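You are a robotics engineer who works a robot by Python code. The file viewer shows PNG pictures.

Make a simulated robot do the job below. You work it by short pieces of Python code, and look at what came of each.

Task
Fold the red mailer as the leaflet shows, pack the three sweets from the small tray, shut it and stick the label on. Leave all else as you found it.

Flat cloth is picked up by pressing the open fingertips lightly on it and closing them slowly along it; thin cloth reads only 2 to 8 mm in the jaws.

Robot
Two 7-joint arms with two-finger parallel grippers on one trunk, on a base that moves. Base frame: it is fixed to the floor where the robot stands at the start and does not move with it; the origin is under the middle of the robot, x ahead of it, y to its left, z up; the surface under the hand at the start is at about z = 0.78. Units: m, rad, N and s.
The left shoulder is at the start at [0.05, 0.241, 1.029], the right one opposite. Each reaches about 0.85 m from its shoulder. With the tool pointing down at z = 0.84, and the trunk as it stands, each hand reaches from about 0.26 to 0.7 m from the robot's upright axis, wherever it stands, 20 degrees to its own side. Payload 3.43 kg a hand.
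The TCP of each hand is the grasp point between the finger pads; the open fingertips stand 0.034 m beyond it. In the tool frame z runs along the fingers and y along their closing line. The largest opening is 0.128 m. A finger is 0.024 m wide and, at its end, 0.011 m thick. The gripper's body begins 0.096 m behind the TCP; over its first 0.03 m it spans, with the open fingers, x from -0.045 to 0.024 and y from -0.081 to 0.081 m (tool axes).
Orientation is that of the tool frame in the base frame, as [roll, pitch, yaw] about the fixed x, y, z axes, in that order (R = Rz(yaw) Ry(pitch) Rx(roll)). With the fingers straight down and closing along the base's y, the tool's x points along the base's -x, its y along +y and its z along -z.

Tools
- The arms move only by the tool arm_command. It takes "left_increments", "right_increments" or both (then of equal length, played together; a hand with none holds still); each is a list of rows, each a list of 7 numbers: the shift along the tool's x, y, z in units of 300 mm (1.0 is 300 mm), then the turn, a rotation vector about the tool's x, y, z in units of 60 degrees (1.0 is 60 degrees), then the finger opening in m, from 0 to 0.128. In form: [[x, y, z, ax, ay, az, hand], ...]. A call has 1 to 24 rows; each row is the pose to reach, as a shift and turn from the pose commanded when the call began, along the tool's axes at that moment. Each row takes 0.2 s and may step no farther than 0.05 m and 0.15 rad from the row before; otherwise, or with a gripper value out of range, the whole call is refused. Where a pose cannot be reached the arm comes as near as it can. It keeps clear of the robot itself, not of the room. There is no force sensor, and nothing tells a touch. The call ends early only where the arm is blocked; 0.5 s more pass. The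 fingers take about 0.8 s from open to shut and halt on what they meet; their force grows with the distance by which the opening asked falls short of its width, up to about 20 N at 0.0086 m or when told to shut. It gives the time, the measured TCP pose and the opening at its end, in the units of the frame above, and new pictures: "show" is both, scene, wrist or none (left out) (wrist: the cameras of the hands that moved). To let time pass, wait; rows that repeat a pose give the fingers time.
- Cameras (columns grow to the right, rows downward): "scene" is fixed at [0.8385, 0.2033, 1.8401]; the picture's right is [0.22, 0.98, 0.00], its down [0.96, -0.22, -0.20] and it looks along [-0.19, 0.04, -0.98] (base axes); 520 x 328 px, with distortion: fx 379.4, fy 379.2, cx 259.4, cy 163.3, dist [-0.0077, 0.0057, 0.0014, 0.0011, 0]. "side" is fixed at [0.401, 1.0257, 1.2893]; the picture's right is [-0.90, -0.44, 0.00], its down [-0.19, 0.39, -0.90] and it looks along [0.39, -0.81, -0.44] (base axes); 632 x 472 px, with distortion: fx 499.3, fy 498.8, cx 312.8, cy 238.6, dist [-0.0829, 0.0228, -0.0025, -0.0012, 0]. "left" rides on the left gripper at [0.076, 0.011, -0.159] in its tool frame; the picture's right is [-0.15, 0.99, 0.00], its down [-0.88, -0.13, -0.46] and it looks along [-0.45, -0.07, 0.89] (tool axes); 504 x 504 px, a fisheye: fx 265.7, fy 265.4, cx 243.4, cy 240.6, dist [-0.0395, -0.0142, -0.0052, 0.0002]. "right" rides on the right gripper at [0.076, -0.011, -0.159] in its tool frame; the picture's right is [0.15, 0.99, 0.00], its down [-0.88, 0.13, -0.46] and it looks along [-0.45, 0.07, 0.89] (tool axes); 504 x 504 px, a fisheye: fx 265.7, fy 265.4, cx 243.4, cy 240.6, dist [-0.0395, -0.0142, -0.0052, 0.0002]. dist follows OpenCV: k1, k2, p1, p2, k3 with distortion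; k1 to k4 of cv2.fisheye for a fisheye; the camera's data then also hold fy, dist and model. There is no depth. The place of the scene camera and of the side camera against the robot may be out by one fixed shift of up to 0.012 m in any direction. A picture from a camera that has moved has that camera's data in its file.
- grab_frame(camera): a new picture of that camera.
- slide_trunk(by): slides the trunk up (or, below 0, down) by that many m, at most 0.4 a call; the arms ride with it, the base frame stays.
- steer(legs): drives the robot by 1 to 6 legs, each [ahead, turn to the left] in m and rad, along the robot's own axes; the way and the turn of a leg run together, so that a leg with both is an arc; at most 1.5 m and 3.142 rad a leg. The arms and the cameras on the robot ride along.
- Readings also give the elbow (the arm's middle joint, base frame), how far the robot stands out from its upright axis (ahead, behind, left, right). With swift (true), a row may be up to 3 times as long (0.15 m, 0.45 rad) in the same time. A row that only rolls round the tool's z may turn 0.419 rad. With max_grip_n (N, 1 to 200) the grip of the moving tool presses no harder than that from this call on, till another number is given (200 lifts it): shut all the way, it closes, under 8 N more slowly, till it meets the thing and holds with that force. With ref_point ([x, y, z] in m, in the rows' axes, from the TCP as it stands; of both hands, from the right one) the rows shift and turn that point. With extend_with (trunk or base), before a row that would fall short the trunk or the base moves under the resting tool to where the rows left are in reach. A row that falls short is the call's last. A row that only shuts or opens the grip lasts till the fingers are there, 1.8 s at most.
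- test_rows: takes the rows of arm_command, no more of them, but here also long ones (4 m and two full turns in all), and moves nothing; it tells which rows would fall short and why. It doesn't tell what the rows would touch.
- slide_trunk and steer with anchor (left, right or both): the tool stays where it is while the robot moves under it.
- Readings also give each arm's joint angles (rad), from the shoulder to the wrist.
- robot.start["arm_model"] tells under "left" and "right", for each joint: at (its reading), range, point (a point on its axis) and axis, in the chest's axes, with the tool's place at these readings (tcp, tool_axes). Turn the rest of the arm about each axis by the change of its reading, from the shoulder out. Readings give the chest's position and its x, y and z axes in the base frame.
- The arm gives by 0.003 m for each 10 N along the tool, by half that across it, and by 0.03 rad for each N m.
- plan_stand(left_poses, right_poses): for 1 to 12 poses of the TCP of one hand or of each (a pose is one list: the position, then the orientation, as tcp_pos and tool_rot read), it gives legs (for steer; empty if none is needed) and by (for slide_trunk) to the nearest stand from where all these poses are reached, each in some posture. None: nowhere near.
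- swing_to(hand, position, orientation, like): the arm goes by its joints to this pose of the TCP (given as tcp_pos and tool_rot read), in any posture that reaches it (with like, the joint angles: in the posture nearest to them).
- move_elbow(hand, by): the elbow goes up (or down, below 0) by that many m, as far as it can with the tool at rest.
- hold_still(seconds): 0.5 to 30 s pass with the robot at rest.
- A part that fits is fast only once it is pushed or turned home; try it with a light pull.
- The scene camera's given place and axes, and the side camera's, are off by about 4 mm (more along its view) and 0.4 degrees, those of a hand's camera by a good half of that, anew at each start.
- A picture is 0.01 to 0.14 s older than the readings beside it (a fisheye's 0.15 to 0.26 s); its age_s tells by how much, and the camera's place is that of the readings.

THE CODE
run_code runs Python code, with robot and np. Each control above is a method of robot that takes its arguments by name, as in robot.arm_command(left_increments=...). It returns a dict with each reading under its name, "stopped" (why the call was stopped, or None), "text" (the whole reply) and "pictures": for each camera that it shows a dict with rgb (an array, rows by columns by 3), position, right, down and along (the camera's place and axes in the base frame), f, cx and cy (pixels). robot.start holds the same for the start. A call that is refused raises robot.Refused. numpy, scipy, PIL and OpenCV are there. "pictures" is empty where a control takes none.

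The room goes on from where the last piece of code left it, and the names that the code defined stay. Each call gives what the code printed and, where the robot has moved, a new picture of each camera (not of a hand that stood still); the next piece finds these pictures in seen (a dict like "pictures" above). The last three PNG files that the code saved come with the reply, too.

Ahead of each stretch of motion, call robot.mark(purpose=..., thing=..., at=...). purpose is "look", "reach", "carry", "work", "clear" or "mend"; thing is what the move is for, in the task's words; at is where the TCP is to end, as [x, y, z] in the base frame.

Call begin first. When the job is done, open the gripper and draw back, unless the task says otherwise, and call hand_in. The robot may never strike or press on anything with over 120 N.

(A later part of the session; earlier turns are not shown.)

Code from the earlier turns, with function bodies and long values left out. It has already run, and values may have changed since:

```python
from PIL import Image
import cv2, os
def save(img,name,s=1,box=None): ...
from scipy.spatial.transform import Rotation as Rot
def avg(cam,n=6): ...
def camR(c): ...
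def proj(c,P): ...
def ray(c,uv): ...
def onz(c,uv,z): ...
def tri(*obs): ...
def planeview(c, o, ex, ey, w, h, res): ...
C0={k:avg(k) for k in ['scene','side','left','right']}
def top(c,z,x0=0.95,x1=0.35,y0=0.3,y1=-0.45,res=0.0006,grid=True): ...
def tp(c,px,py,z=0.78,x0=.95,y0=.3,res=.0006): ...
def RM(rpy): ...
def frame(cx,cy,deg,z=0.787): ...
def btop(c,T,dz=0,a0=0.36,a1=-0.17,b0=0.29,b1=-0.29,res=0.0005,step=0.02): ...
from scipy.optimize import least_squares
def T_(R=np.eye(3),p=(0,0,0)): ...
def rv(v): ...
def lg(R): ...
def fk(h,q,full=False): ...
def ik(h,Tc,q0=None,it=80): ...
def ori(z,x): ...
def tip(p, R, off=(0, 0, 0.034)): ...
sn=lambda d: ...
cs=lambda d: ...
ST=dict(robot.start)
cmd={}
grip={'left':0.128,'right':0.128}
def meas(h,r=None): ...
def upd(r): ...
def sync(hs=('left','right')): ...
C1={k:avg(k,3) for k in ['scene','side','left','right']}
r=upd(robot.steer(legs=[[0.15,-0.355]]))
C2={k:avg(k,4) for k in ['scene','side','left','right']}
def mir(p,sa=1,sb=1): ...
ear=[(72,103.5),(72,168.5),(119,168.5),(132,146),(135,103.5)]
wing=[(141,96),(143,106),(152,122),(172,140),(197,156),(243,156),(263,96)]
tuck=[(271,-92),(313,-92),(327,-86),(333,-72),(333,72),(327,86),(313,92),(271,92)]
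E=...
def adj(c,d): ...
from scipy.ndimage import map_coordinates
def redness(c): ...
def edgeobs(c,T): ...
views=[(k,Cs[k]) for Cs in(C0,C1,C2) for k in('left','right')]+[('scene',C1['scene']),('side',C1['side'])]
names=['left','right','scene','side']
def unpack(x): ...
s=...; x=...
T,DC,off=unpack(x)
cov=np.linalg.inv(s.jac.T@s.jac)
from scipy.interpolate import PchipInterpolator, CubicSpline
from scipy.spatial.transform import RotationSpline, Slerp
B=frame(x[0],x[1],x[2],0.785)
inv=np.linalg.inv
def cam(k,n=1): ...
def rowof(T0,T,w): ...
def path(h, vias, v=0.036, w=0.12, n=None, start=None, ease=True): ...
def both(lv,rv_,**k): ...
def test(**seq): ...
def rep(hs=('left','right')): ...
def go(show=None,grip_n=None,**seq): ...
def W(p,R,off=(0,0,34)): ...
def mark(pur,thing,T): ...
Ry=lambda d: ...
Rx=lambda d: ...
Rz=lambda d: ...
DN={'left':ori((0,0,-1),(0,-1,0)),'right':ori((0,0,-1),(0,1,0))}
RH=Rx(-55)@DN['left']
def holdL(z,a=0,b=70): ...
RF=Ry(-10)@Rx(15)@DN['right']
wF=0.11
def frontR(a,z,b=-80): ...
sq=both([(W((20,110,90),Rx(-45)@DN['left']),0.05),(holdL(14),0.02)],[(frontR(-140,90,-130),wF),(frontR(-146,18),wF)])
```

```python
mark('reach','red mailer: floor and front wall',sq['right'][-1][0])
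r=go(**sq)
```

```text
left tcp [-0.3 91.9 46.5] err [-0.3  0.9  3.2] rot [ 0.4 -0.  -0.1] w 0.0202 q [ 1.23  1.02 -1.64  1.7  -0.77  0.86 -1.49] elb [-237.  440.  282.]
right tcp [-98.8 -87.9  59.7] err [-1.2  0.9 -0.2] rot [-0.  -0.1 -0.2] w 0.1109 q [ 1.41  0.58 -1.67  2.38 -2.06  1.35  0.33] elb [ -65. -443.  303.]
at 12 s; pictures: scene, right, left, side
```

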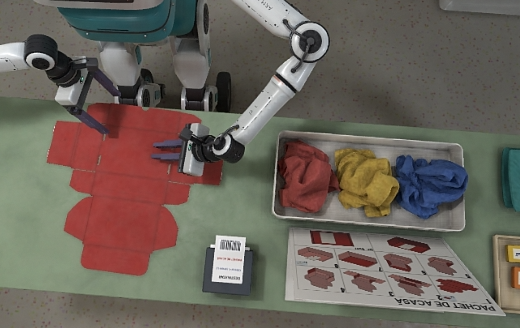

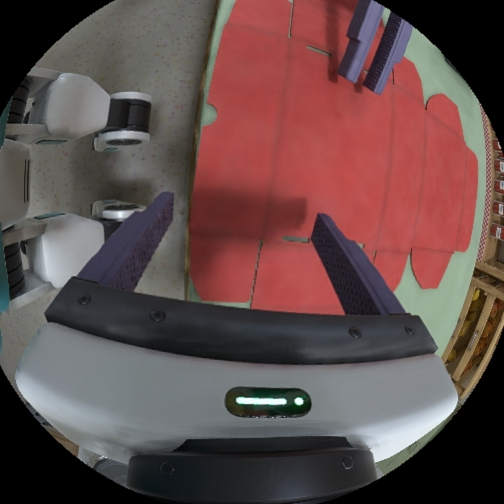

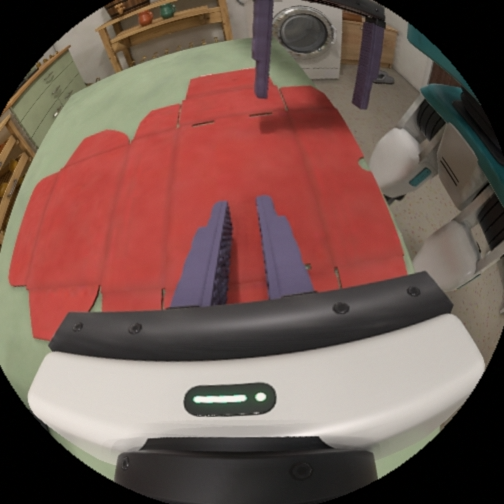

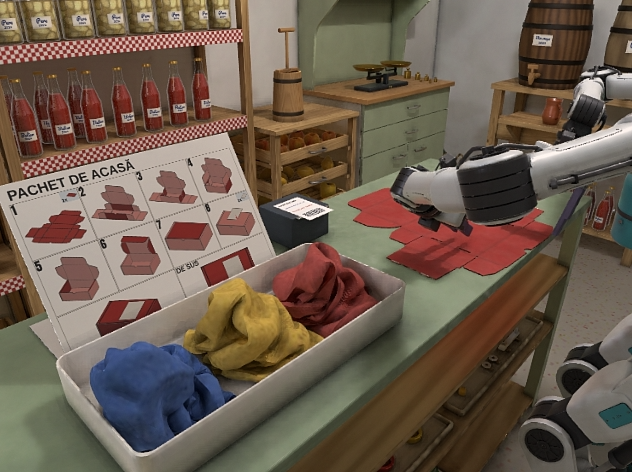

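```python
TH=2.0
def hinge(p,ax,deg):
    R=rv(np.array(ax,float)*np.radians(deg));p=np.array(p,float);return T_(R,p-R@p)
def rect(a0,a1,b0,b1): return [(a0,b0),(a1,b0),(a1,b1),(a0,b1)]
def panels(g):
    G=lambda k:g.get(k,0);z=TH/2;out={}
    out['floor']=(np.eye(4),rect(-68.5,68.5,-107.5,107.5))
    F=hinge((-68.5,0,z),(0,1,0),G('front'));Bk=hinge((68.5,0,z),(0,-1,0),G('back'))
    out['front']=(F,rect(-137,-68.5,-103.5,103.5));out['back']=(Bk,rect(68.5,137,-103.5,103.5))
    Ld=Bk@hinge((137,0,z),(0,-1,0),G('lid'));out['lid']=(Ld,rect(137,271,-96,96))
    out['tuck']=(Ld@hinge((271,0,z),(0,-1,0),G('tuck')),tuck)
    for s,n in((1,'L'),(-1,'R')):
        out['fe'+n]=(F@hinge((0,103.5*s,z),(s,0,0),G('fe'+n)),mir(ear,-1,s))
        out['be'+n]=(Bk@hinge((0,103.5*s,z),(s,0,0),G('be'+n)),mir(ear,1,s))
        out['w'+n]=(Ld@hinge((0,96*s,z),(s,0,0),G('w'+n)),mir(wing,1,s))
        O=hinge((0,107.5*s,z),(s,0,0),G('o'+n));out['o'+n]=(O,rect(-68.5,68.5,107.5*s,176*s))
        Sx=O@hinge((0,176*s,z),(s,0,0),G('i'+n)/2)
        out['i'+n]=(Sx@hinge((0,183*s,z),(s,0,0),G('i'+n)/2),mir([(-65,183),(65,183),(63,249.5),(-63,249.5)],1,s))
    return out
def ppts(g,k,T=None,pts=None,z=None):
    M,pl=panels(g)[k];pl=pl if pts is None else pts
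    p=np.array([(a,b,TH/2 if z is None else z,1) for a,b in pl])@M.T;p[:,:3]/=1000
    return (p@(B if T is None else T).T)[:,:3]
def drawpoly(im,c,P,s,o,col,closed=True):
    Q=np.concatenate([np.linspace(P[i],P[(i+1)%len(P)],8) for i in range(len(P)-(0 if closed else 1))])
    uv=(proj(c,Q)-o+0.5)*s-0.5
    if np.all(np.abs(uv)<1e4): cv2.polylines(im,[np.round(uv*16).astype(np.int32)],False,col,1,cv2.LINE_AA,4)
def ov(c,g,name,s=2.5,box=None,T=None,only=None,fing=(),extra=()):
    box=box or (0,0,c['rgb'].shape[1],c['rgb'].shape[0])
    im=np.array(Image.fromarray(c['rgb']).crop(box).resize((int((box[2]-box[0])*s),int((box[3]-box[1])*s)),Image.LANCZOS));o=np.array(box[:2])
    if g is not None:
        for k in panels(g):
            if only is None or k in only: drawpoly(im,c,ppts(g,k,T),s,o,(255,255,0))
    for h in fing:
        M=meas(h);w=ST[h+'_gripper_width']/2
        for sg in(1,-1):
            P=np.array([(xx,sg*(w+yy),.034,1) for xx,yy in((-.012,0),(.012,0),(.012,.011),(-.012,.011))])@M.T;drawpoly(im,c,P[:,:3],s,o,(0,255,255))
    for P in extra: drawpoly(im,c,np.array(P),s,o,(0,255,0))
    Image.fromarray(im).save(name)
r=robot.grab_frame(camera='left');print(r['text'])
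C3={k:avg(k,4) for k in ['left','right']}
ov(adj(C3['left'],DC['left']),{},'a.png',3,(0,0,504,360),fing=('left','right'))
ov(adj(C3['right'],DC['right']),{},'b.png',3.5,(100,0,504,330),fing=('left','right'))
```

```text
taken
at 12 s; pictures: a.png, b.png
```

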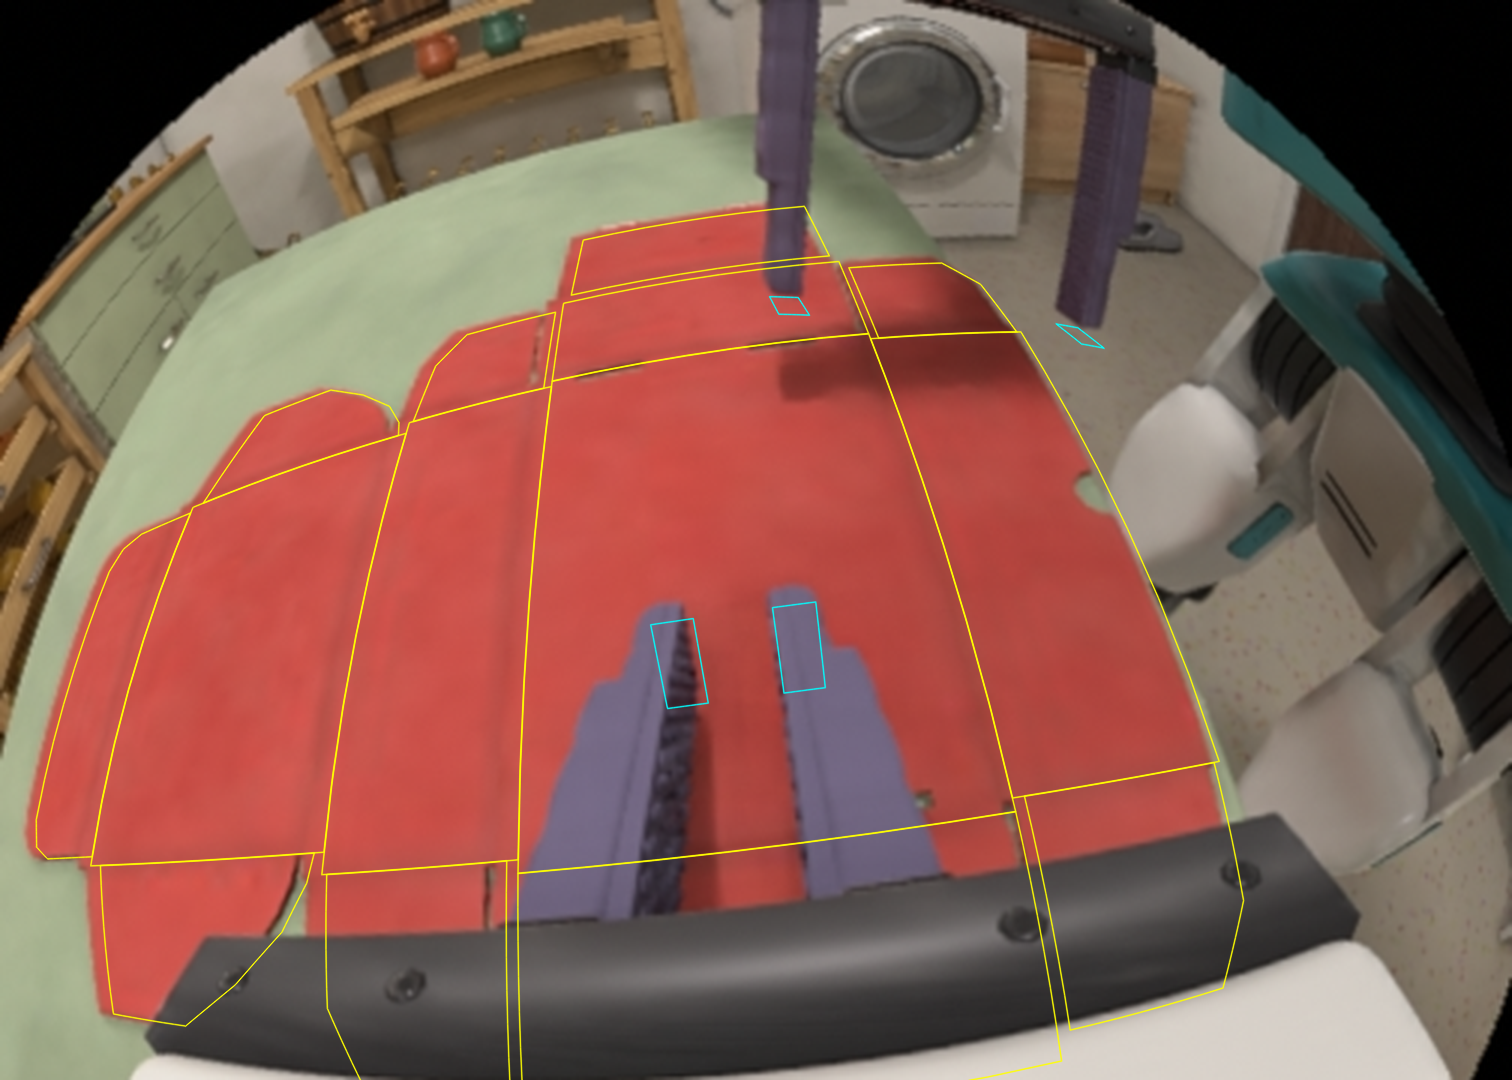

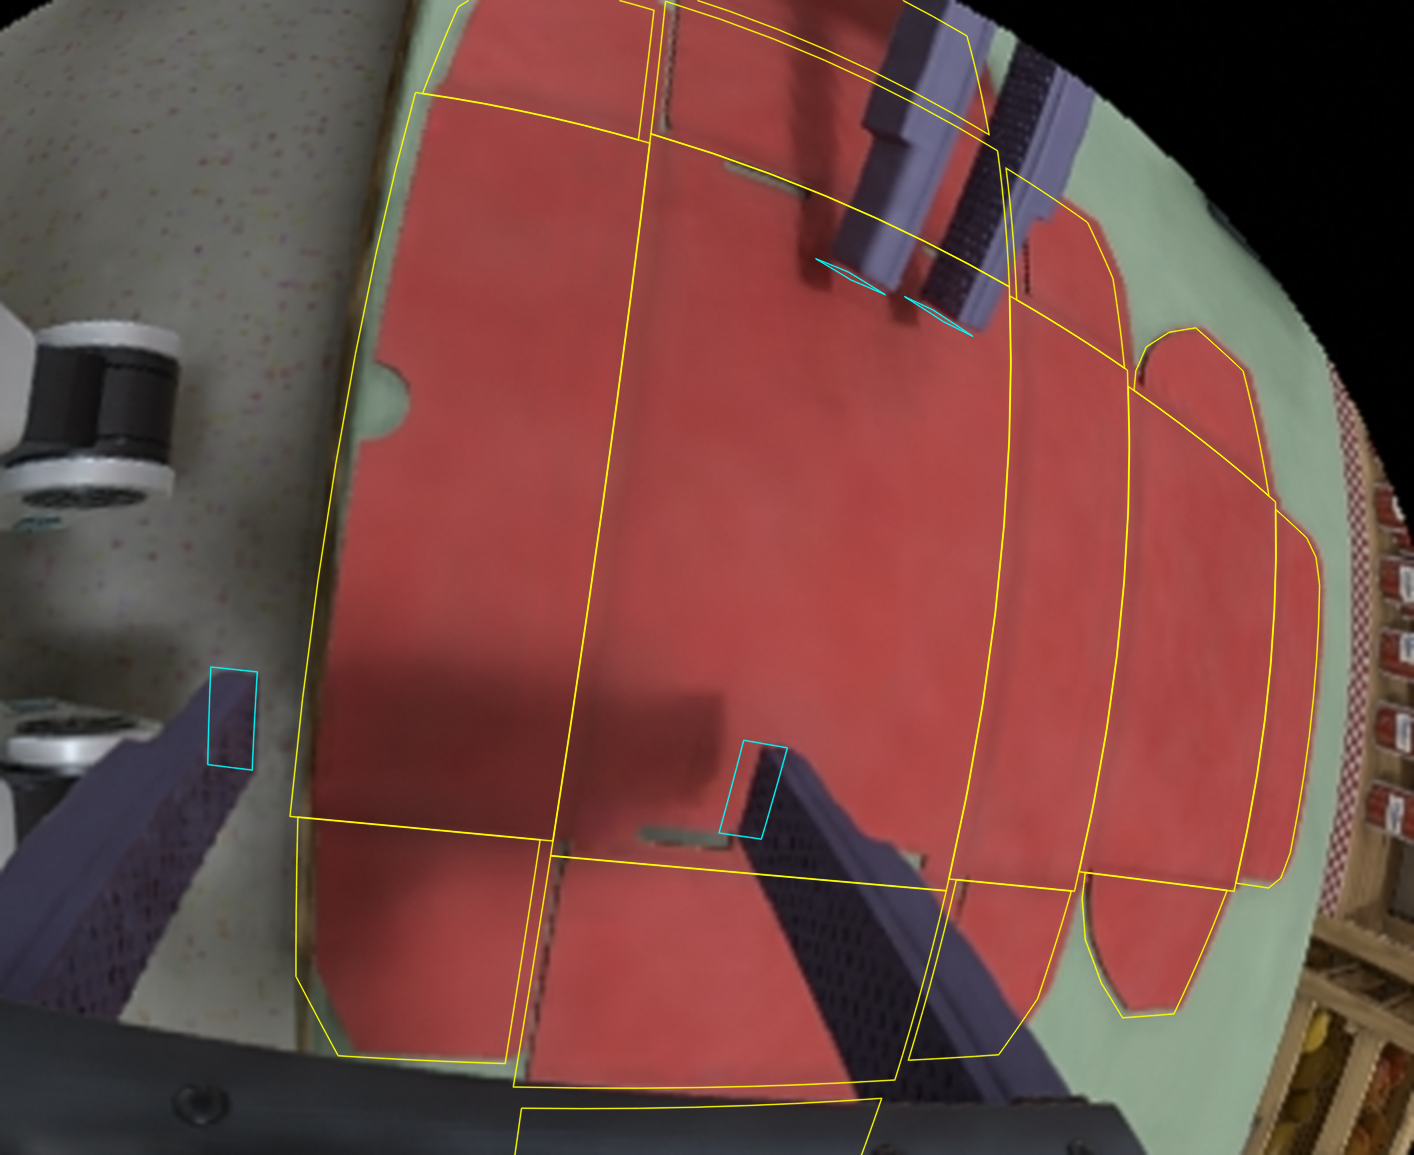

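```python
def crop_marks(c,cents,name,half=14,s=14):
    ims=[]
    for u,v in cents:
        u=int(u);v=int(v)
        im=np.array(Image.fromarray(c['rgb']).crop((u-half,v-half,u+half,v+half)).resize((2*half*s,)*2,Image.BICUBIC)).copy()
        for k in range(-half,half):
            if (u+k)%5==0: X=int((k+half+.5)*s);cv2.line(im,(X,0),(X,8),(255,255,0),1);cv2.putText(im,str(u+k),(X-12,20),0,.4,(255,255,0),1)
            if (v+k)%5==0: X=int((k+half+.5)*s);cv2.line(im,(0,X),(8,X),(255,255,0),1);cv2.putText(im,str(v+k),(10,X+4),0,.4,(255,255,0),1)
        ims.append(im)
    return np.hstack(ims)
a=crop_marks(C2['left'],[(160,224),(330,201)],'',20,12);b=crop_marks(C2['right'],[(157,204),(327,227)],'',20,12)
save(np.vstack([a,b]),'a.png')
a=crop_marks(C3['left'],[(220,210),(265,205)],'',20,12);b=crop_marks(C3['right'],[(165,205),(320,226)],'',20,12)
save(np.vstack([a,b]),'b.png')
for h in('left','right'):
    c=C3[h];M=meas(h);print(h,np.round((inv(M)@np.r_[c['position'],1])[:3],4),np.round(camR(c)@M[:3,:3],4))
```

```text
left [ 0.0766  0.0096 -0.1569] [[-0.1455  0.9893  0.0019]
 [-0.8816 -0.1288 -0.454 ]
 [-0.4489 -0.0678  0.891 ]]
right [ 0.0746 -0.0103 -0.1596] [[ 1.476e-01  9.890e-01 -4.000e-04]
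 [-8.805e-01  1.312e-01 -4.556e-01]
 [-4.505e-01  6.760e-02  8.902e-01]]
at 12 s; pictures: a.png, b.png
```

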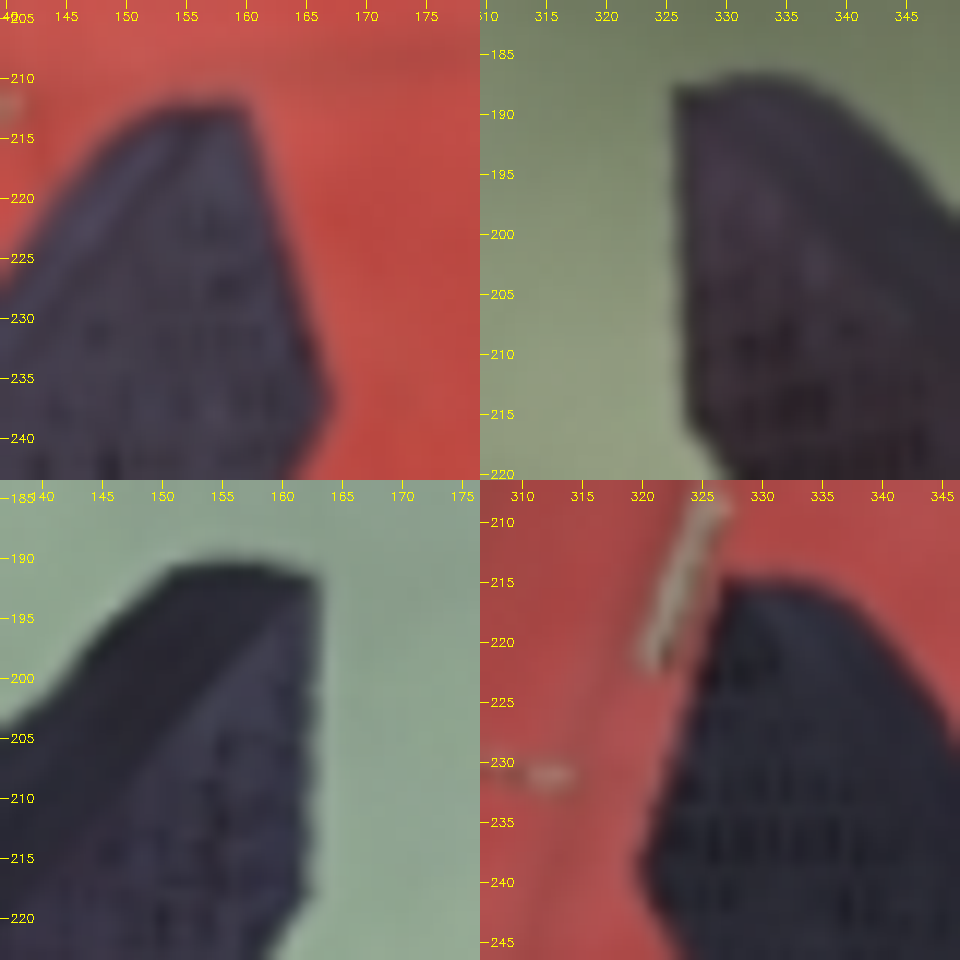

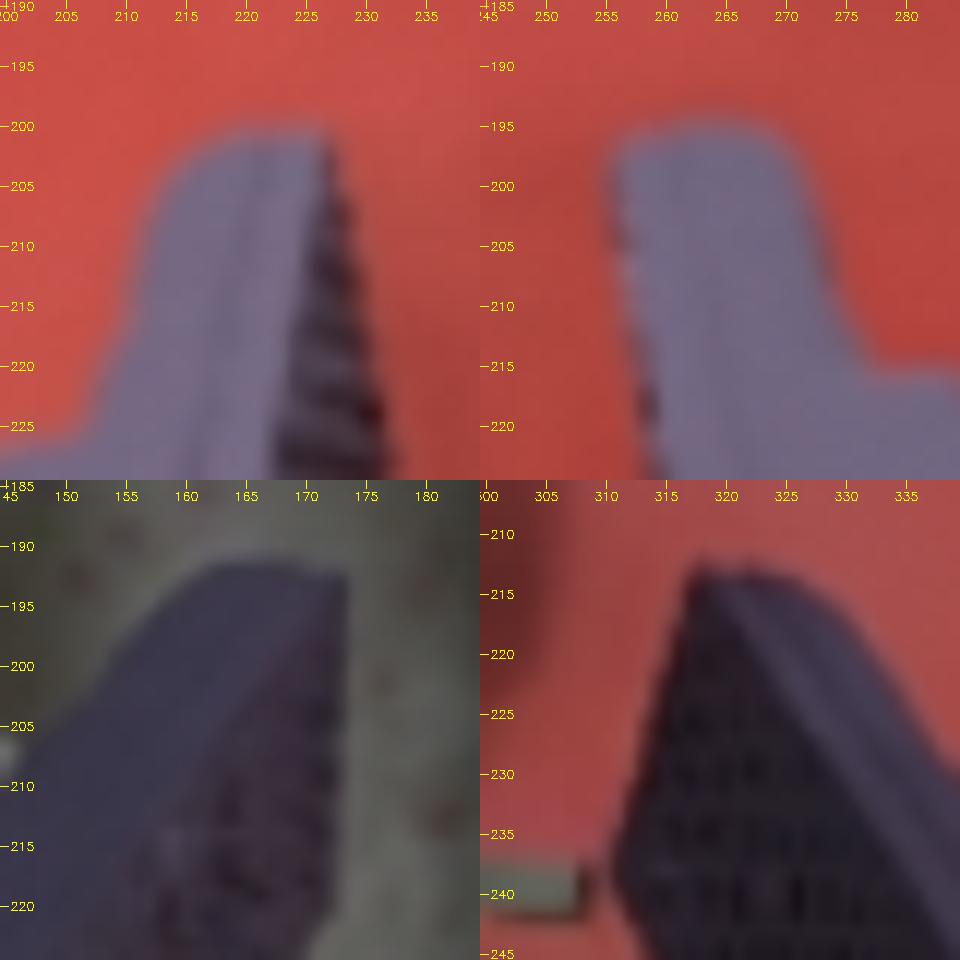

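```python
def mount(h):
    s=1 if h=='left' else -1
    c=robot.start['pictures'][h]
    Rt=np.diag([-1.,1,-1]);al=np.array([-0.4510,-0.0670*s,0.890]);al/=np.linalg.norm(al)
    ri=np.array([-0.1465*s,0.9892,0]);ri-=al*(ri@al);ri/=np.linalg.norm(ri)
    return T_(np.array([ri,np.cross(al,ri),al]).T,[0.076,0.0113*s,-0.159])
def camT(c): return T_(camR(c).T,c['position'])
for h in('left','right'):
    for Cs in(robot.start['pictures'],C0,C1,C2,C3):
        Tt=camT(Cs[h])@inv(mount(h));print(h,np.round(Cs[h]['position'],4),np.round(Tt[:3,3],4),np.round(Rot.from_matrix(Tt[:3,:3]).as_euler('xyz'),4))
    print('meas',np.round(meas(h)[:3,3],4),ST[h+'_tool_rot'],'cmd',np.round(cmd[h][:3,3],4),np.round(Rot.from_matrix(cmd[h][:3,:3]).as_euler('xyz'),4))
print(r.keys())
```

```text
left [0.3992 0.1594 1.1673] [0.4752 0.148  1.0083] [-3.1401e+00 -1.0000e-04 -3.1404e+00]
left [0.3992 0.1594 1.1673] [0.4752 0.148  1.0083] [-3.1401e+00 -1.0000e-04 -3.1404e+00]
left [0.3989 0.1603 1.2662] [0.4749 0.1493 1.1072] [ 3.1412e+00 -5.0000e-04 -3.1385e+00]
left [0.5441 0.0305 1.2675] [ 6.1410e-01 -9.0000e-04  1.1085e+00] [-3.1410e+00 -6.0000e-04  2.8686e+00]
left [0.5799 0.0754 0.9848] [ 0.5604 -0.0091  0.831 ] [-3.1411 -0.9554 -1.9292]
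meas [ 0.5595 -0.0062  0.8315] [-3.141, -0.953, -1.931] cmd [ 0.5594 -0.0072  0.8283] [-3.1416 -0.9599 -1.9293]
right [ 0.3068 -0.2286  1.0974] [ 0.383  -0.2174  0.9385] [-3.1414e+00  1.0000e-03  3.1404e+00]
right [ 0.3068 -0.2286  1.0974] [ 0.383  -0.2174  0.9385] [-3.1414e+00  1.0000e-03  3.1404e+00]
right [ 0.3081 -0.2269  1.1966] [ 0.3842 -0.2157  1.0377] [-3.1412e+00  8.0000e-04 -3.1416e+00]
right [ 0.3502 -0.3175  1.1967] [ 0.4263 -0.327   1.0377] [ 3.1413e+00 -7.0000e-04  2.8694e+00]
right [ 0.3773 -0.0968  1.0137] [ 0.4047 -0.1417  0.8451] [ 2.9596 -0.2573  1.2571]
meas [ 0.4042 -0.14    0.8447] [2.96, -0.257, 1.256] cmd [ 0.405  -0.1413  0.8449] [ 2.961  -0.2577  1.2588]
dict_keys(['stopped', 'text', 'taken', 'pictures'])
at 12 s; pictures: none, as the robot has not moved
```

```python
MT={}
rd={'left':[(C0,[0.4751,0.1503,1.0084],[3.141,0.001,3.141]),(C1,[0.4748,0.1507,1.1065],[3.141,0.001,3.141]),(C2,[0.6138,0.0019,1.1073],[-3.141,0,2.87]),(C3,ST['left_tcp_pos'],ST['left_tool_rot'])],
'right':[(C0,[0.3833,-0.2155,0.9392],[3.142,-0.001,-3.141]),(C1,[0.383,-0.2183,1.0362],[3.142,-0.001,-3.141]),(C2,[0.4265,-0.3269,1.0373],[-3.142,-0.001,2.871]),(C3,ST['right_tcp_pos'],ST['right_tool_rot'])]}
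for h in rd:
    Ms=[inv(T_(RM(o),p))@camT(Cs[h]) for Cs,p,o in rd[h]];print(np.round([M[:3,3]*1000 for M in Ms],1))
    MT[h]=T_(Rot.from_matrix([M[:3,:3] for M in Ms]).mean().as_matrix(),np.mean([M[:3,3] for M in Ms],0))
def toolcam(h):
    c=dict(C0[h]);c['position']=MT[h][:3,3];c['right'],c['down'],c['along']=MT[h][:3,:3].T;return c
FO={'left':[((1,-1),.1278,(160,211.7)),((-1,-1),.1278,(167.5,237)),((1,1),.1278,(325.3,187.5)),((-1,1),.1278,(326.7,216)),((1,-1),.0202,(227,200.3)),((1,1),.0202,(255.3,196))],
'right':[((1,-1),.128,(163.2,191.2)),((-1,-1),.128,(162.7,219)),((1,1),.128,(326.6,214.3)),((-1,1),.128,(319.5,239)),((1,-1),.1109,(173.5,192)),((-1,-1),.1109,(172.7,221)),((1,1),.1109,(317.2,212)),((-1,1),.1109,(310.2,237))]}
views=[(k,Cs[k]) for Cs in(C0,C1,C2,C3) for k in('left','right')]+[('scene',C1['scene']),('side',C1['side'])]
x=np.r_[x[:35],np.zeros(48+3)]
def vc(x,i):
    k,c=views[i];c=adj(c,x[4+6*names.index(k):10+6*names.index(k)])
    return adj(c,x[35+6*i:41+6*i]) if i<8 else c
for itn in range(3):
    T=frame(*x[:4]);obs=[edgeobs(vc(x,i),T) for i in range(len(views))]
    def res(x):
        T,dc,off=unpack(x);off=off[:7];out=[]
        for i,ob in enumerate(obs):
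            if not ob: continue
            c=vc(x,i);p=np.array([o[0]+o[1]*off[o[2]] for o in ob]);n=np.array([o[1] for o in ob]);t=np.c_[-n[:,1],n[:,0],n[:,2]]
            u=proj(c,p@T[:3,:3].T+T[:3,3]);u2=proj(c,(p+.001*t)@T[:3,:3].T+T[:3,3]);d=u2-u;d/=np.linalg.norm(d,axis=1)[:,None]
            e=np.array([o[3] for o in ob])-u;out.append((e[:,0]*d[:,1]-e[:,1]*d[:,0])/0.8)
        for h in FO:
            c=adj(toolcam(h),dc[h])
            for (sx,sy),w,uv in FO[h]: out.append((proj(c,[sx*(.012+x[-3]),sy*(w/2+x[-2]),.034+x[-1]])-uv)/0.7)
        for k in names: out.append(dc[k]/(np.array([.0025]*3+[.004]*3) if k in('left','right') else np.array([.007]*3+[.006]*3)))
        out.append(x[35:83]/np.tile([.0008]*3+[.001]*3,8));out.append(x[-3:]/.001)
        out.append(off/0.002);return np.concatenate(out)
    s=least_squares(res,x,loss='soft_l1',x_scale=np.r_[.001,.001,.1,[.001]*83]);x=s.x
    print([len(o) for o in obs],np.std(s.fun))
T,DC,off=unpack(x);print(np.round(x[:4],4),np.round(off[:7]*1000,1),x[-3:]);print({k:np.round(v*1000,1) for k,v in DC.items()});print(np.round(x[35:83].reshape(8,6)*1000,1))
cov=np.linalg.inv(s.jac.T@s.jac);print(np.sqrt(np.diag(cov))[:4])
B=frame(x[0],x[1],x[2],x[3]-0.002)
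ov(adj(C3['left'],DC['left']),{},'a.png',3,(0,0,504,360),fing=('left','right'))
ov(adj(C3['right'],DC['right']),{},'b.png',3.5,(100,0,504,330),fing=('left','right'))
```

```text
[[  75.7    9.1 -159. ]
 [  75.7    9.6 -159.8]
 [  74.8    8.8 -160.2]
 [  76.6    9.6 -156.9]]
[[  76.7  -13.1 -158.1]
 [  75.1   -8.6 -160.3]
 [  76.2  -11.3 -159.3]
 [  74.6  -10.3 -159.6]]
[51, 34, 80, 44, 106, 76, 12, 23, 114, 40] 0.32405833324657607
[55, 35, 75, 46, 104, 76, 24, 24, 114, 33] 0.2841081951025614
[55, 35, 75, 46, 103, 76, 26, 24, 114, 32] 0.28321249537554893
[  0.5316  -0.0926 -20.6535   0.7837] [1.  1.9 1.1 0.7 0.3 1.9 0.7] [-0.00037785  0.00079534 -0.00106511]
{'left': array([ 2. ,  2. ,  4. ,  0.4,  0.6, -3. ]), 'right': array([-2.3, -1.1,  1.6,  4. , -5.2, -1.4]), 'scene': array([ 0.2,  9.2, -5.2,  2.8,  2.2, -3.9]), 'side': array([-4.7,  0.2,  6.3,  3.2,  2.5,  0.2])}
[[ 0.2  0.   0.1 -0.  -0.2 -0.3]
 [ 0.9  0.5  0.6  0.2 -0.3  0.1]
 [-1.2  0.4 -0.2  0.3  1.1 -0.6]
 [-0.2 -0.7 -0.1 -0.3  0.1  0.1]
 [-0.2 -0.6 -0.1 -0.5 -0.2  1.2]
 [ 0.1  0.6 -0.   0.5 -0.2  0. ]
 [ 0.3  0.1  0.1  0.1 -0.2 -0. ]
 [ 0.   0.2 -0.1  0.1 -0.1 -0.1]]
[0.00068436 0.00052526 0.10523125 0.00122087]
at 12 s; pictures: a.png, b.png
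```

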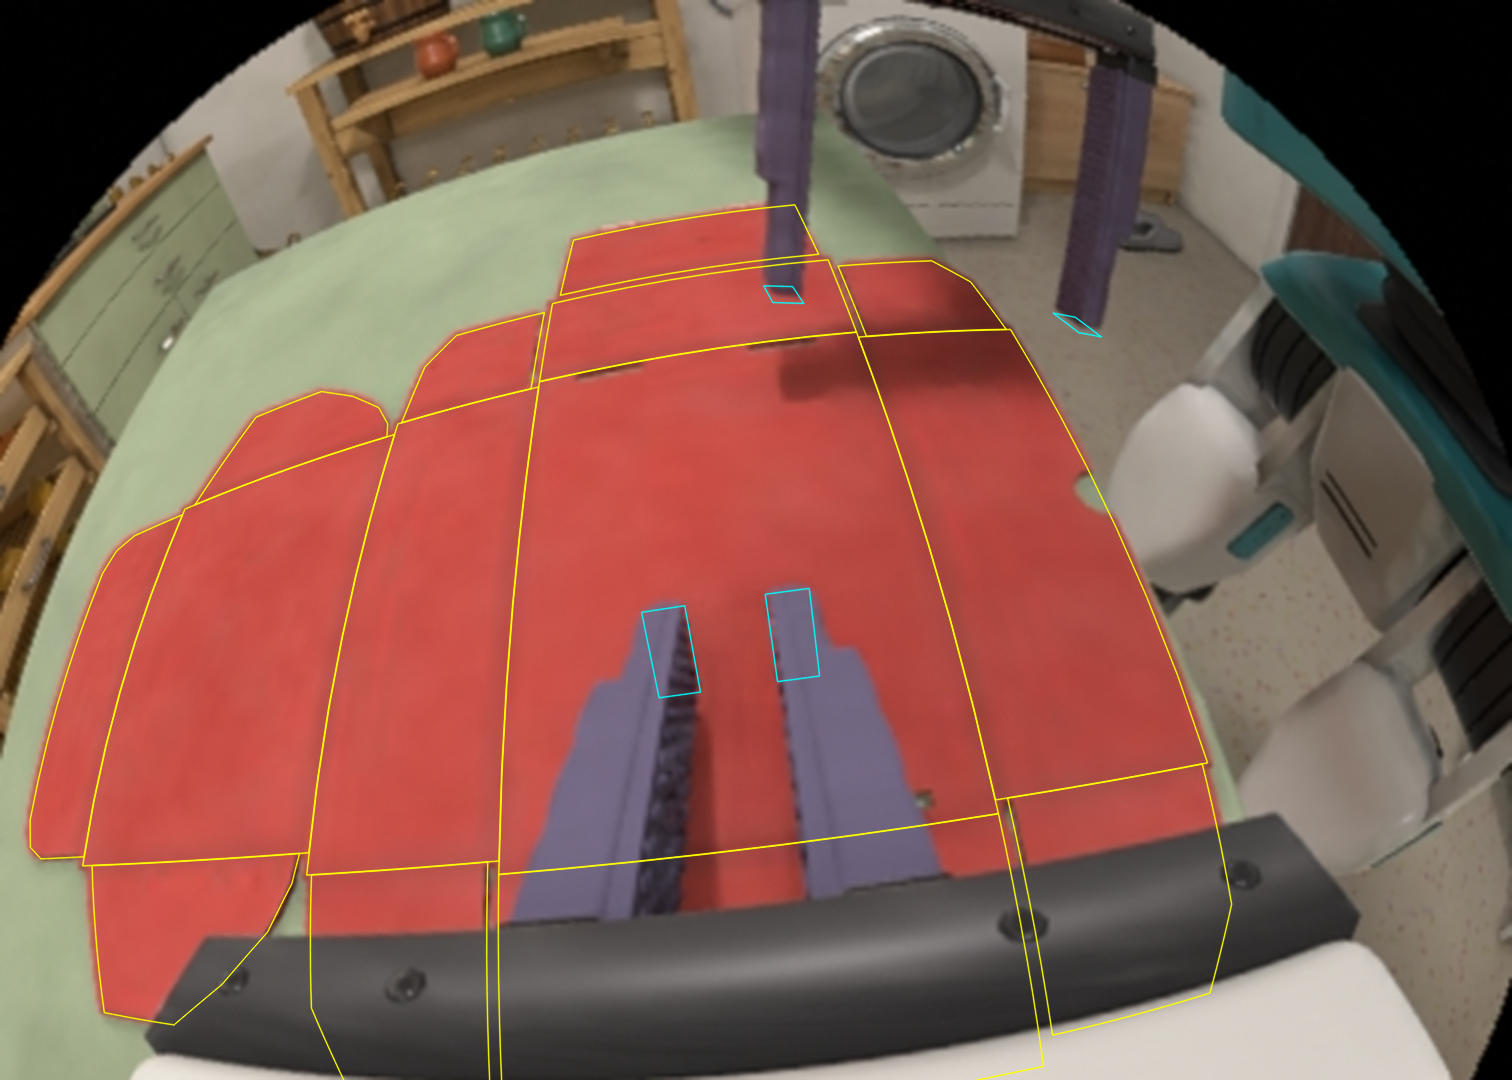

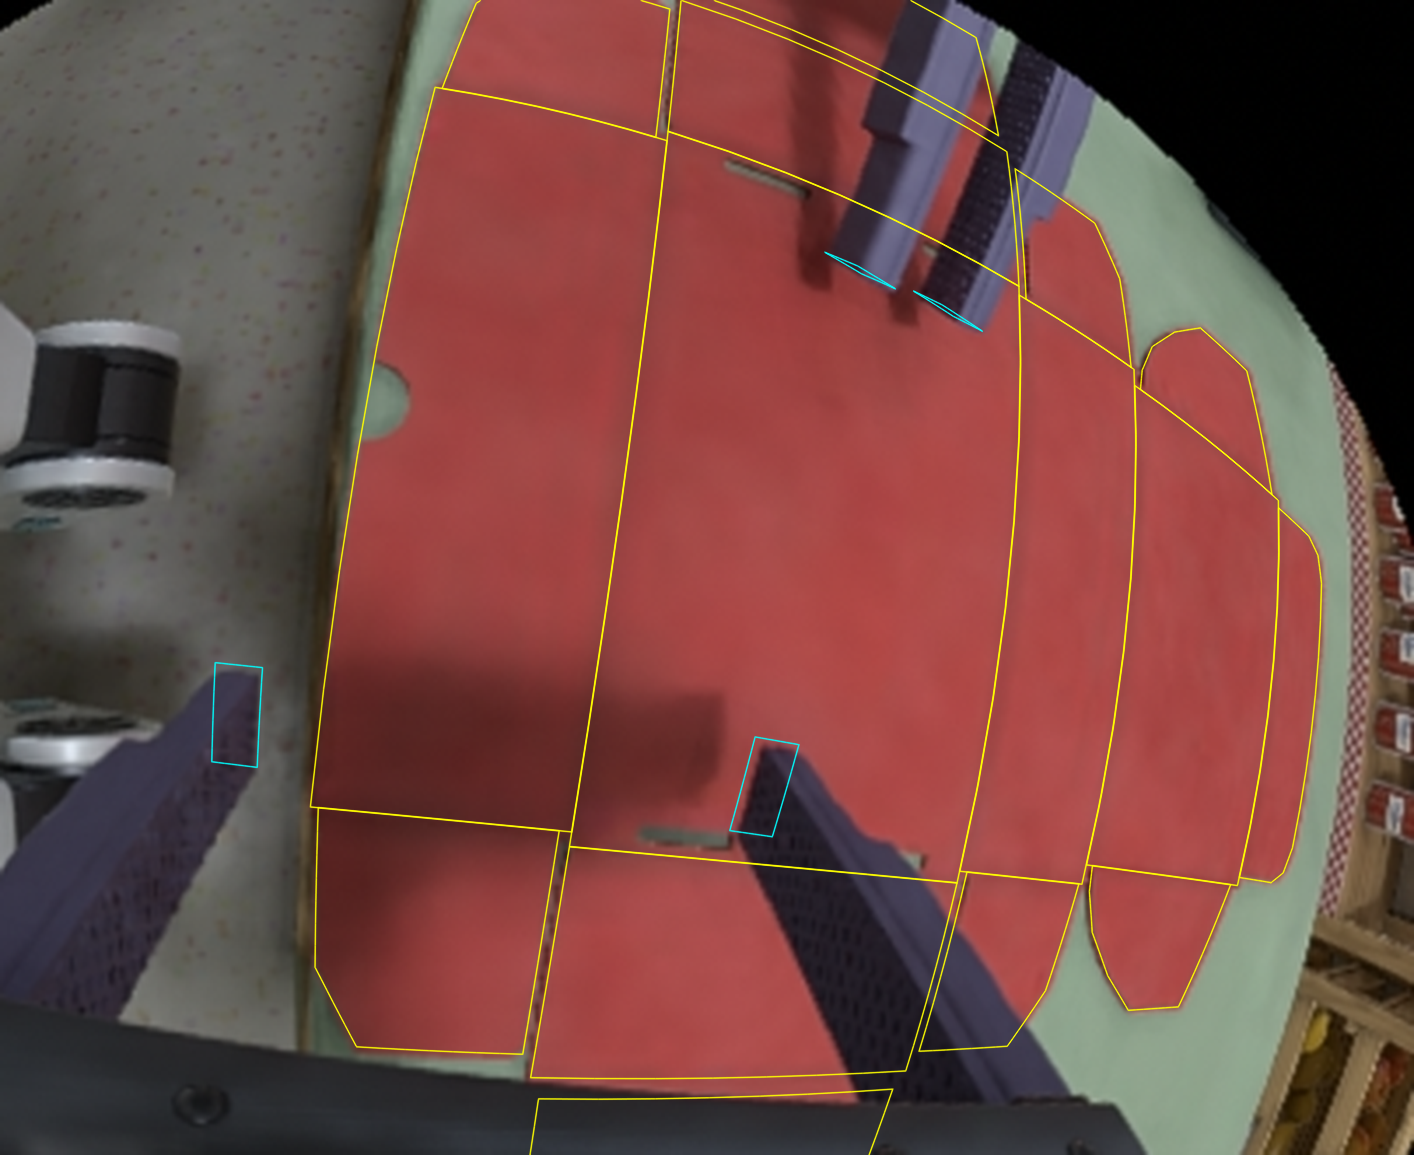

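```python
a=btop(adj(C3['right'],DC['right']),B,0.001,-0.10,-0.17,0.13,-0.2,0.00025,0.01)
b=btop(adj(C2['left'],DC['left']),B,0.001,-0.10,-0.17,0.13,-0.2,0.00025,0.01)
c=btop(adj(C2['right'],DC['right']),B,0.001,-0.10,-0.17,0.13,-0.2,0.00025,0.01)
save(np.vstack([a,b,c]),'a.png')
def est(h):
    c=robot.grab_frame(camera=h)['pictures'][h];A=camT(c)@inv(MT[h]);M=meas(h)
    return T_(M[:3,:3]@rv(lg(M[:3,:3].T@A[:3,:3])/2),(A[:3,3]+M[:3,3])/2)
def blend(h,k=0.7):
    M=est(h);C=cmd[h];d=M[:3,3]-C[:3,3];print('blend',h,np.round(B[:3,:3].T@d*1000,1))
    cmd[h]=T_(C[:3,:3]@rv(0.5*k*lg(C[:3,:3].T@M[:3,:3])),C[:3,3]+k*d)
blend('left',0.8);blend('right',0.7)
```

```text
blend left [-0.4 -0.2  3. ]
blend right [-0.9  0.5 -0.2]
at 12 s; pictures: a.png
```

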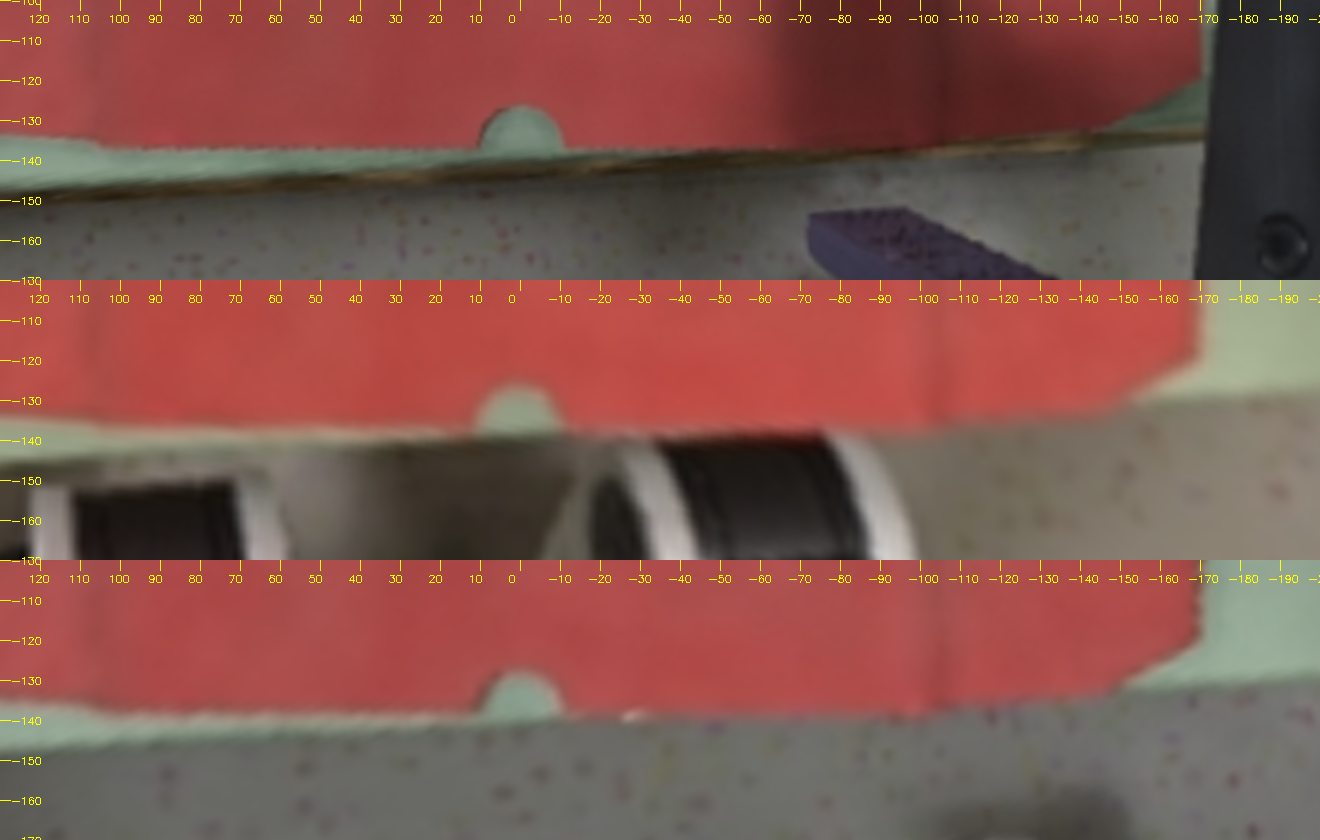

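```python
RF=Ry(-14)@Rx(15)@DN['right']
Lp=path('left',[(holdL(4),.02),(holdL(-1.5),.02)],n=4)
Lp+=[Lp[-1]]+[(holdL(-1.5,-d),.02) for d in(3,9,15,19,20)]
Rp=path('right',[(frontR(-165,14),wF),(frontR(-168,-9),wF)],n=len(Lp))
mark('work','red mailer: draw the front wall over the table edge',Lp[-1][0])
r=go(left=Lp,right=Rp)
ov(cam('right',2),{},'a.png',3.5,(100,0,504,330),T=B@T_(p=(-.02,0,0)),fing=('left','right'))
```

```text
left tcp [-19.9  89.8  30.2] err [ 0.1 -1.1  2.3] rot [-0.6 -0.3  0. ] w 0.0202 q [ 1.16  1.04 -1.63  1.72 -0.76  0.83 -1.55] elb [-252.  435.  277.]
right tcp [-122.6  -88.2   36.8] err [-0.   0.6  0.6] rot [-0.  -0.  -0.1] w 0.1109 q [ 1.33  0.54 -1.77  2.43 -2.28  1.39  0.45] elb [ -67. -430.  278.]
at 14 s; pictures: scene, right, left, side, a.png
```

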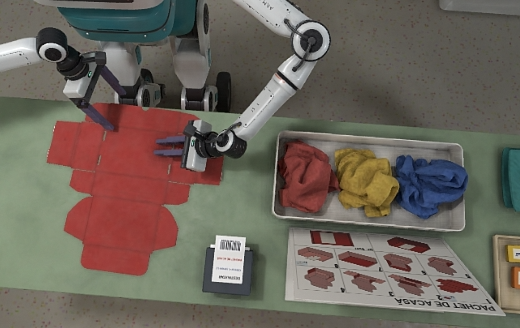

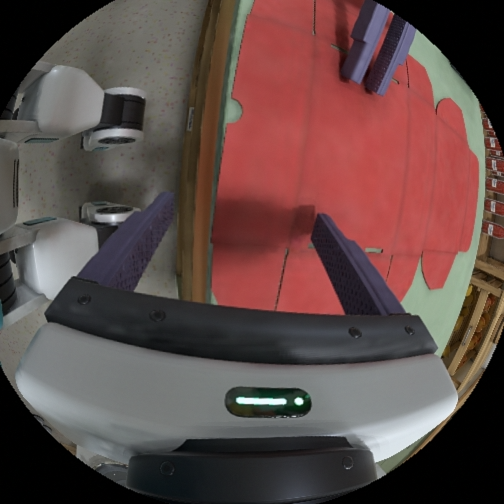

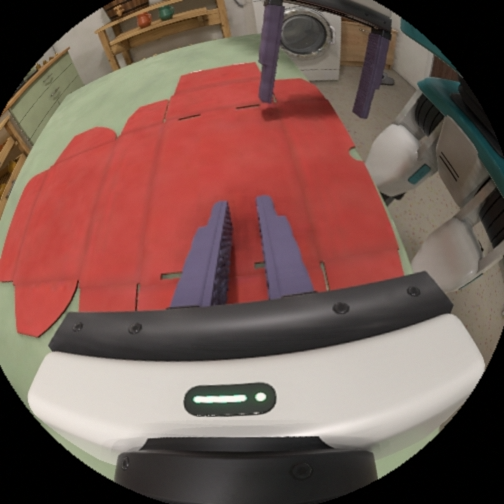

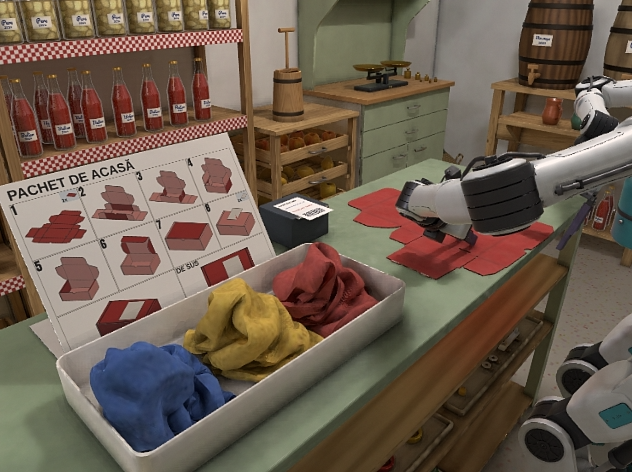

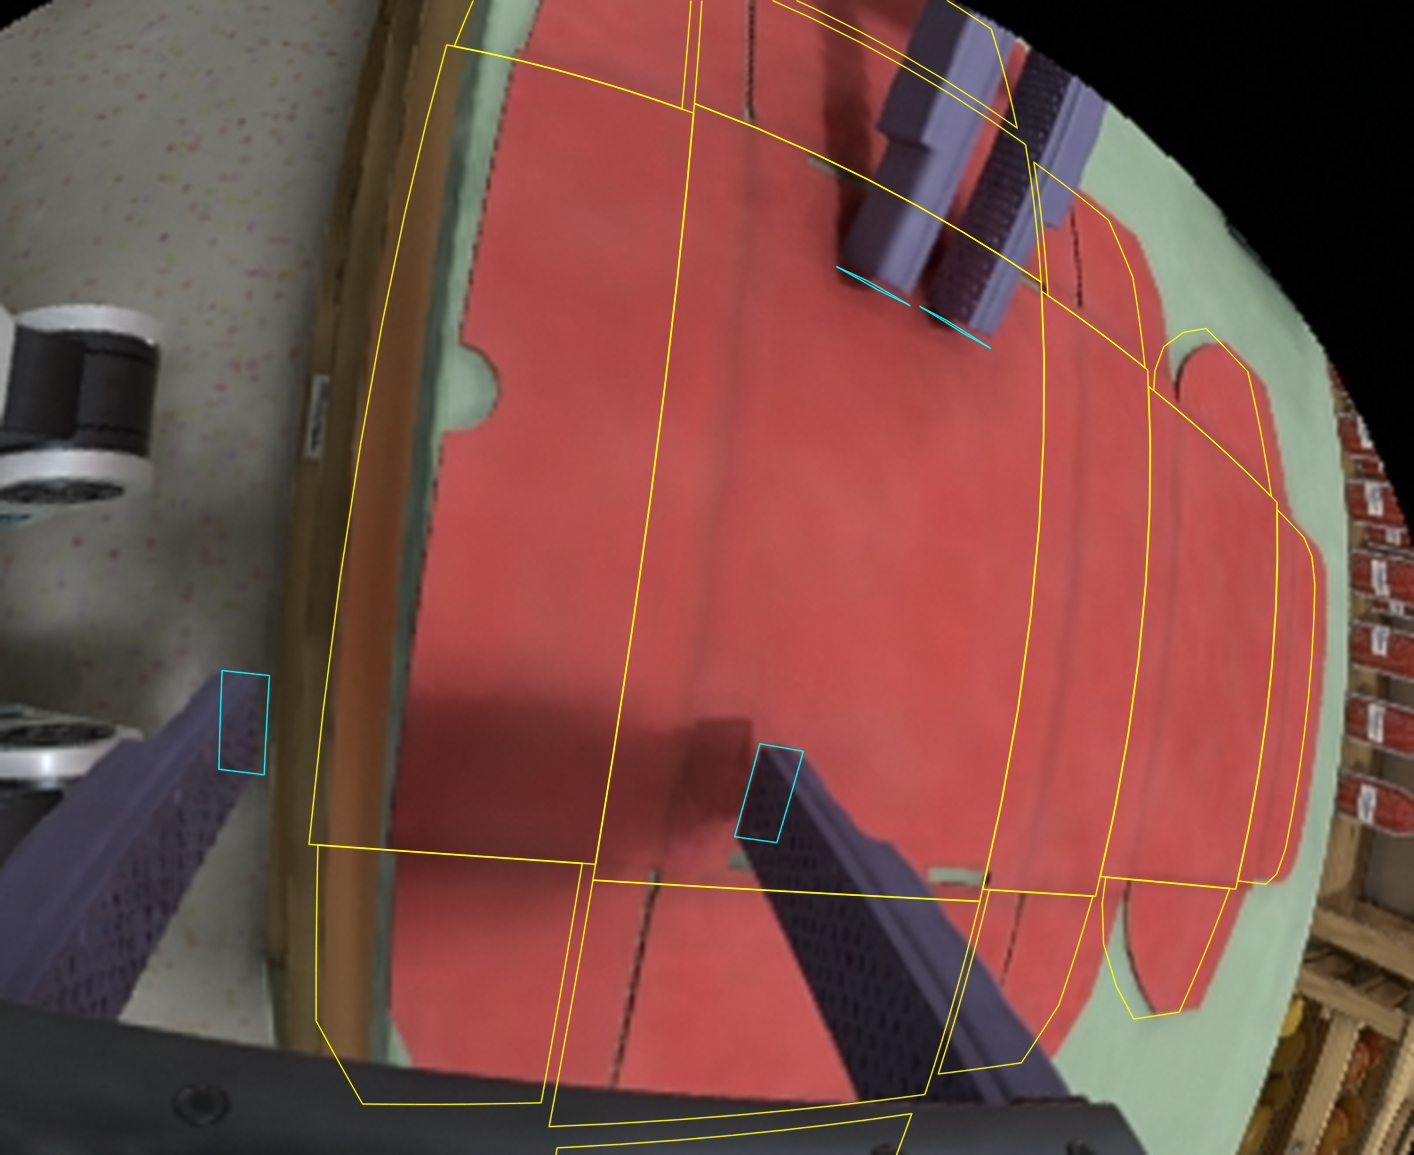

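```python
def frontC(th,rad=66.5,b=-93,R=None,up=3):
    return W((-68.5-rad*cs(th),b,1+rad*sn(th)),RF if R is None else R,(-8,-wF*500,34-up))
Lp=path('left',[(holdL(5,-14),.02),(holdL(4,0),.02),(holdL(-3.5,2),.02)],n=5)
Rp=path('right',[(frontC(0,76),wF)],n=5)
mark('reach','red mailer: front wall',Rp[-1][0])
Rp+=[(frontC(0,70),wF),(frontC(0),wF),(frontC(0),wF)]+[(frontC(t),wF) for t in(3,8,15,22,28)]
test(left=Lp,right=Rp)
mark('work','red mailer: fold the front wall up',Rp[-1][0])
r=go(left=Lp,right=Rp)
ov(cam('right',2),{'front':28},'a.png',3.5,(100,0,504,330),fing=('left','right'))
```

```text
TEST 13 every row is in reach
left tcp [ 3.5 89.9 29.2] err [ 1.5 -1.1  3.3] rot [-0.9 -0.4  0.1] w 0.0202 q [ 1.19  0.98 -1.65  1.62 -0.72  0.86 -1.58] elb [-232.  430.  277.]
right tcp [-81.1 -91.8  76.9] err [0.5 1.5 0.3] rot [ 0.1  0.  -0. ] w 0.1109 q [ 1.45  0.61 -1.66  2.37 -2.06  1.35  0.3 ] elb [ -69. -446.  316.]
at 17 s; pictures: scene, right, left, side, a.png
```

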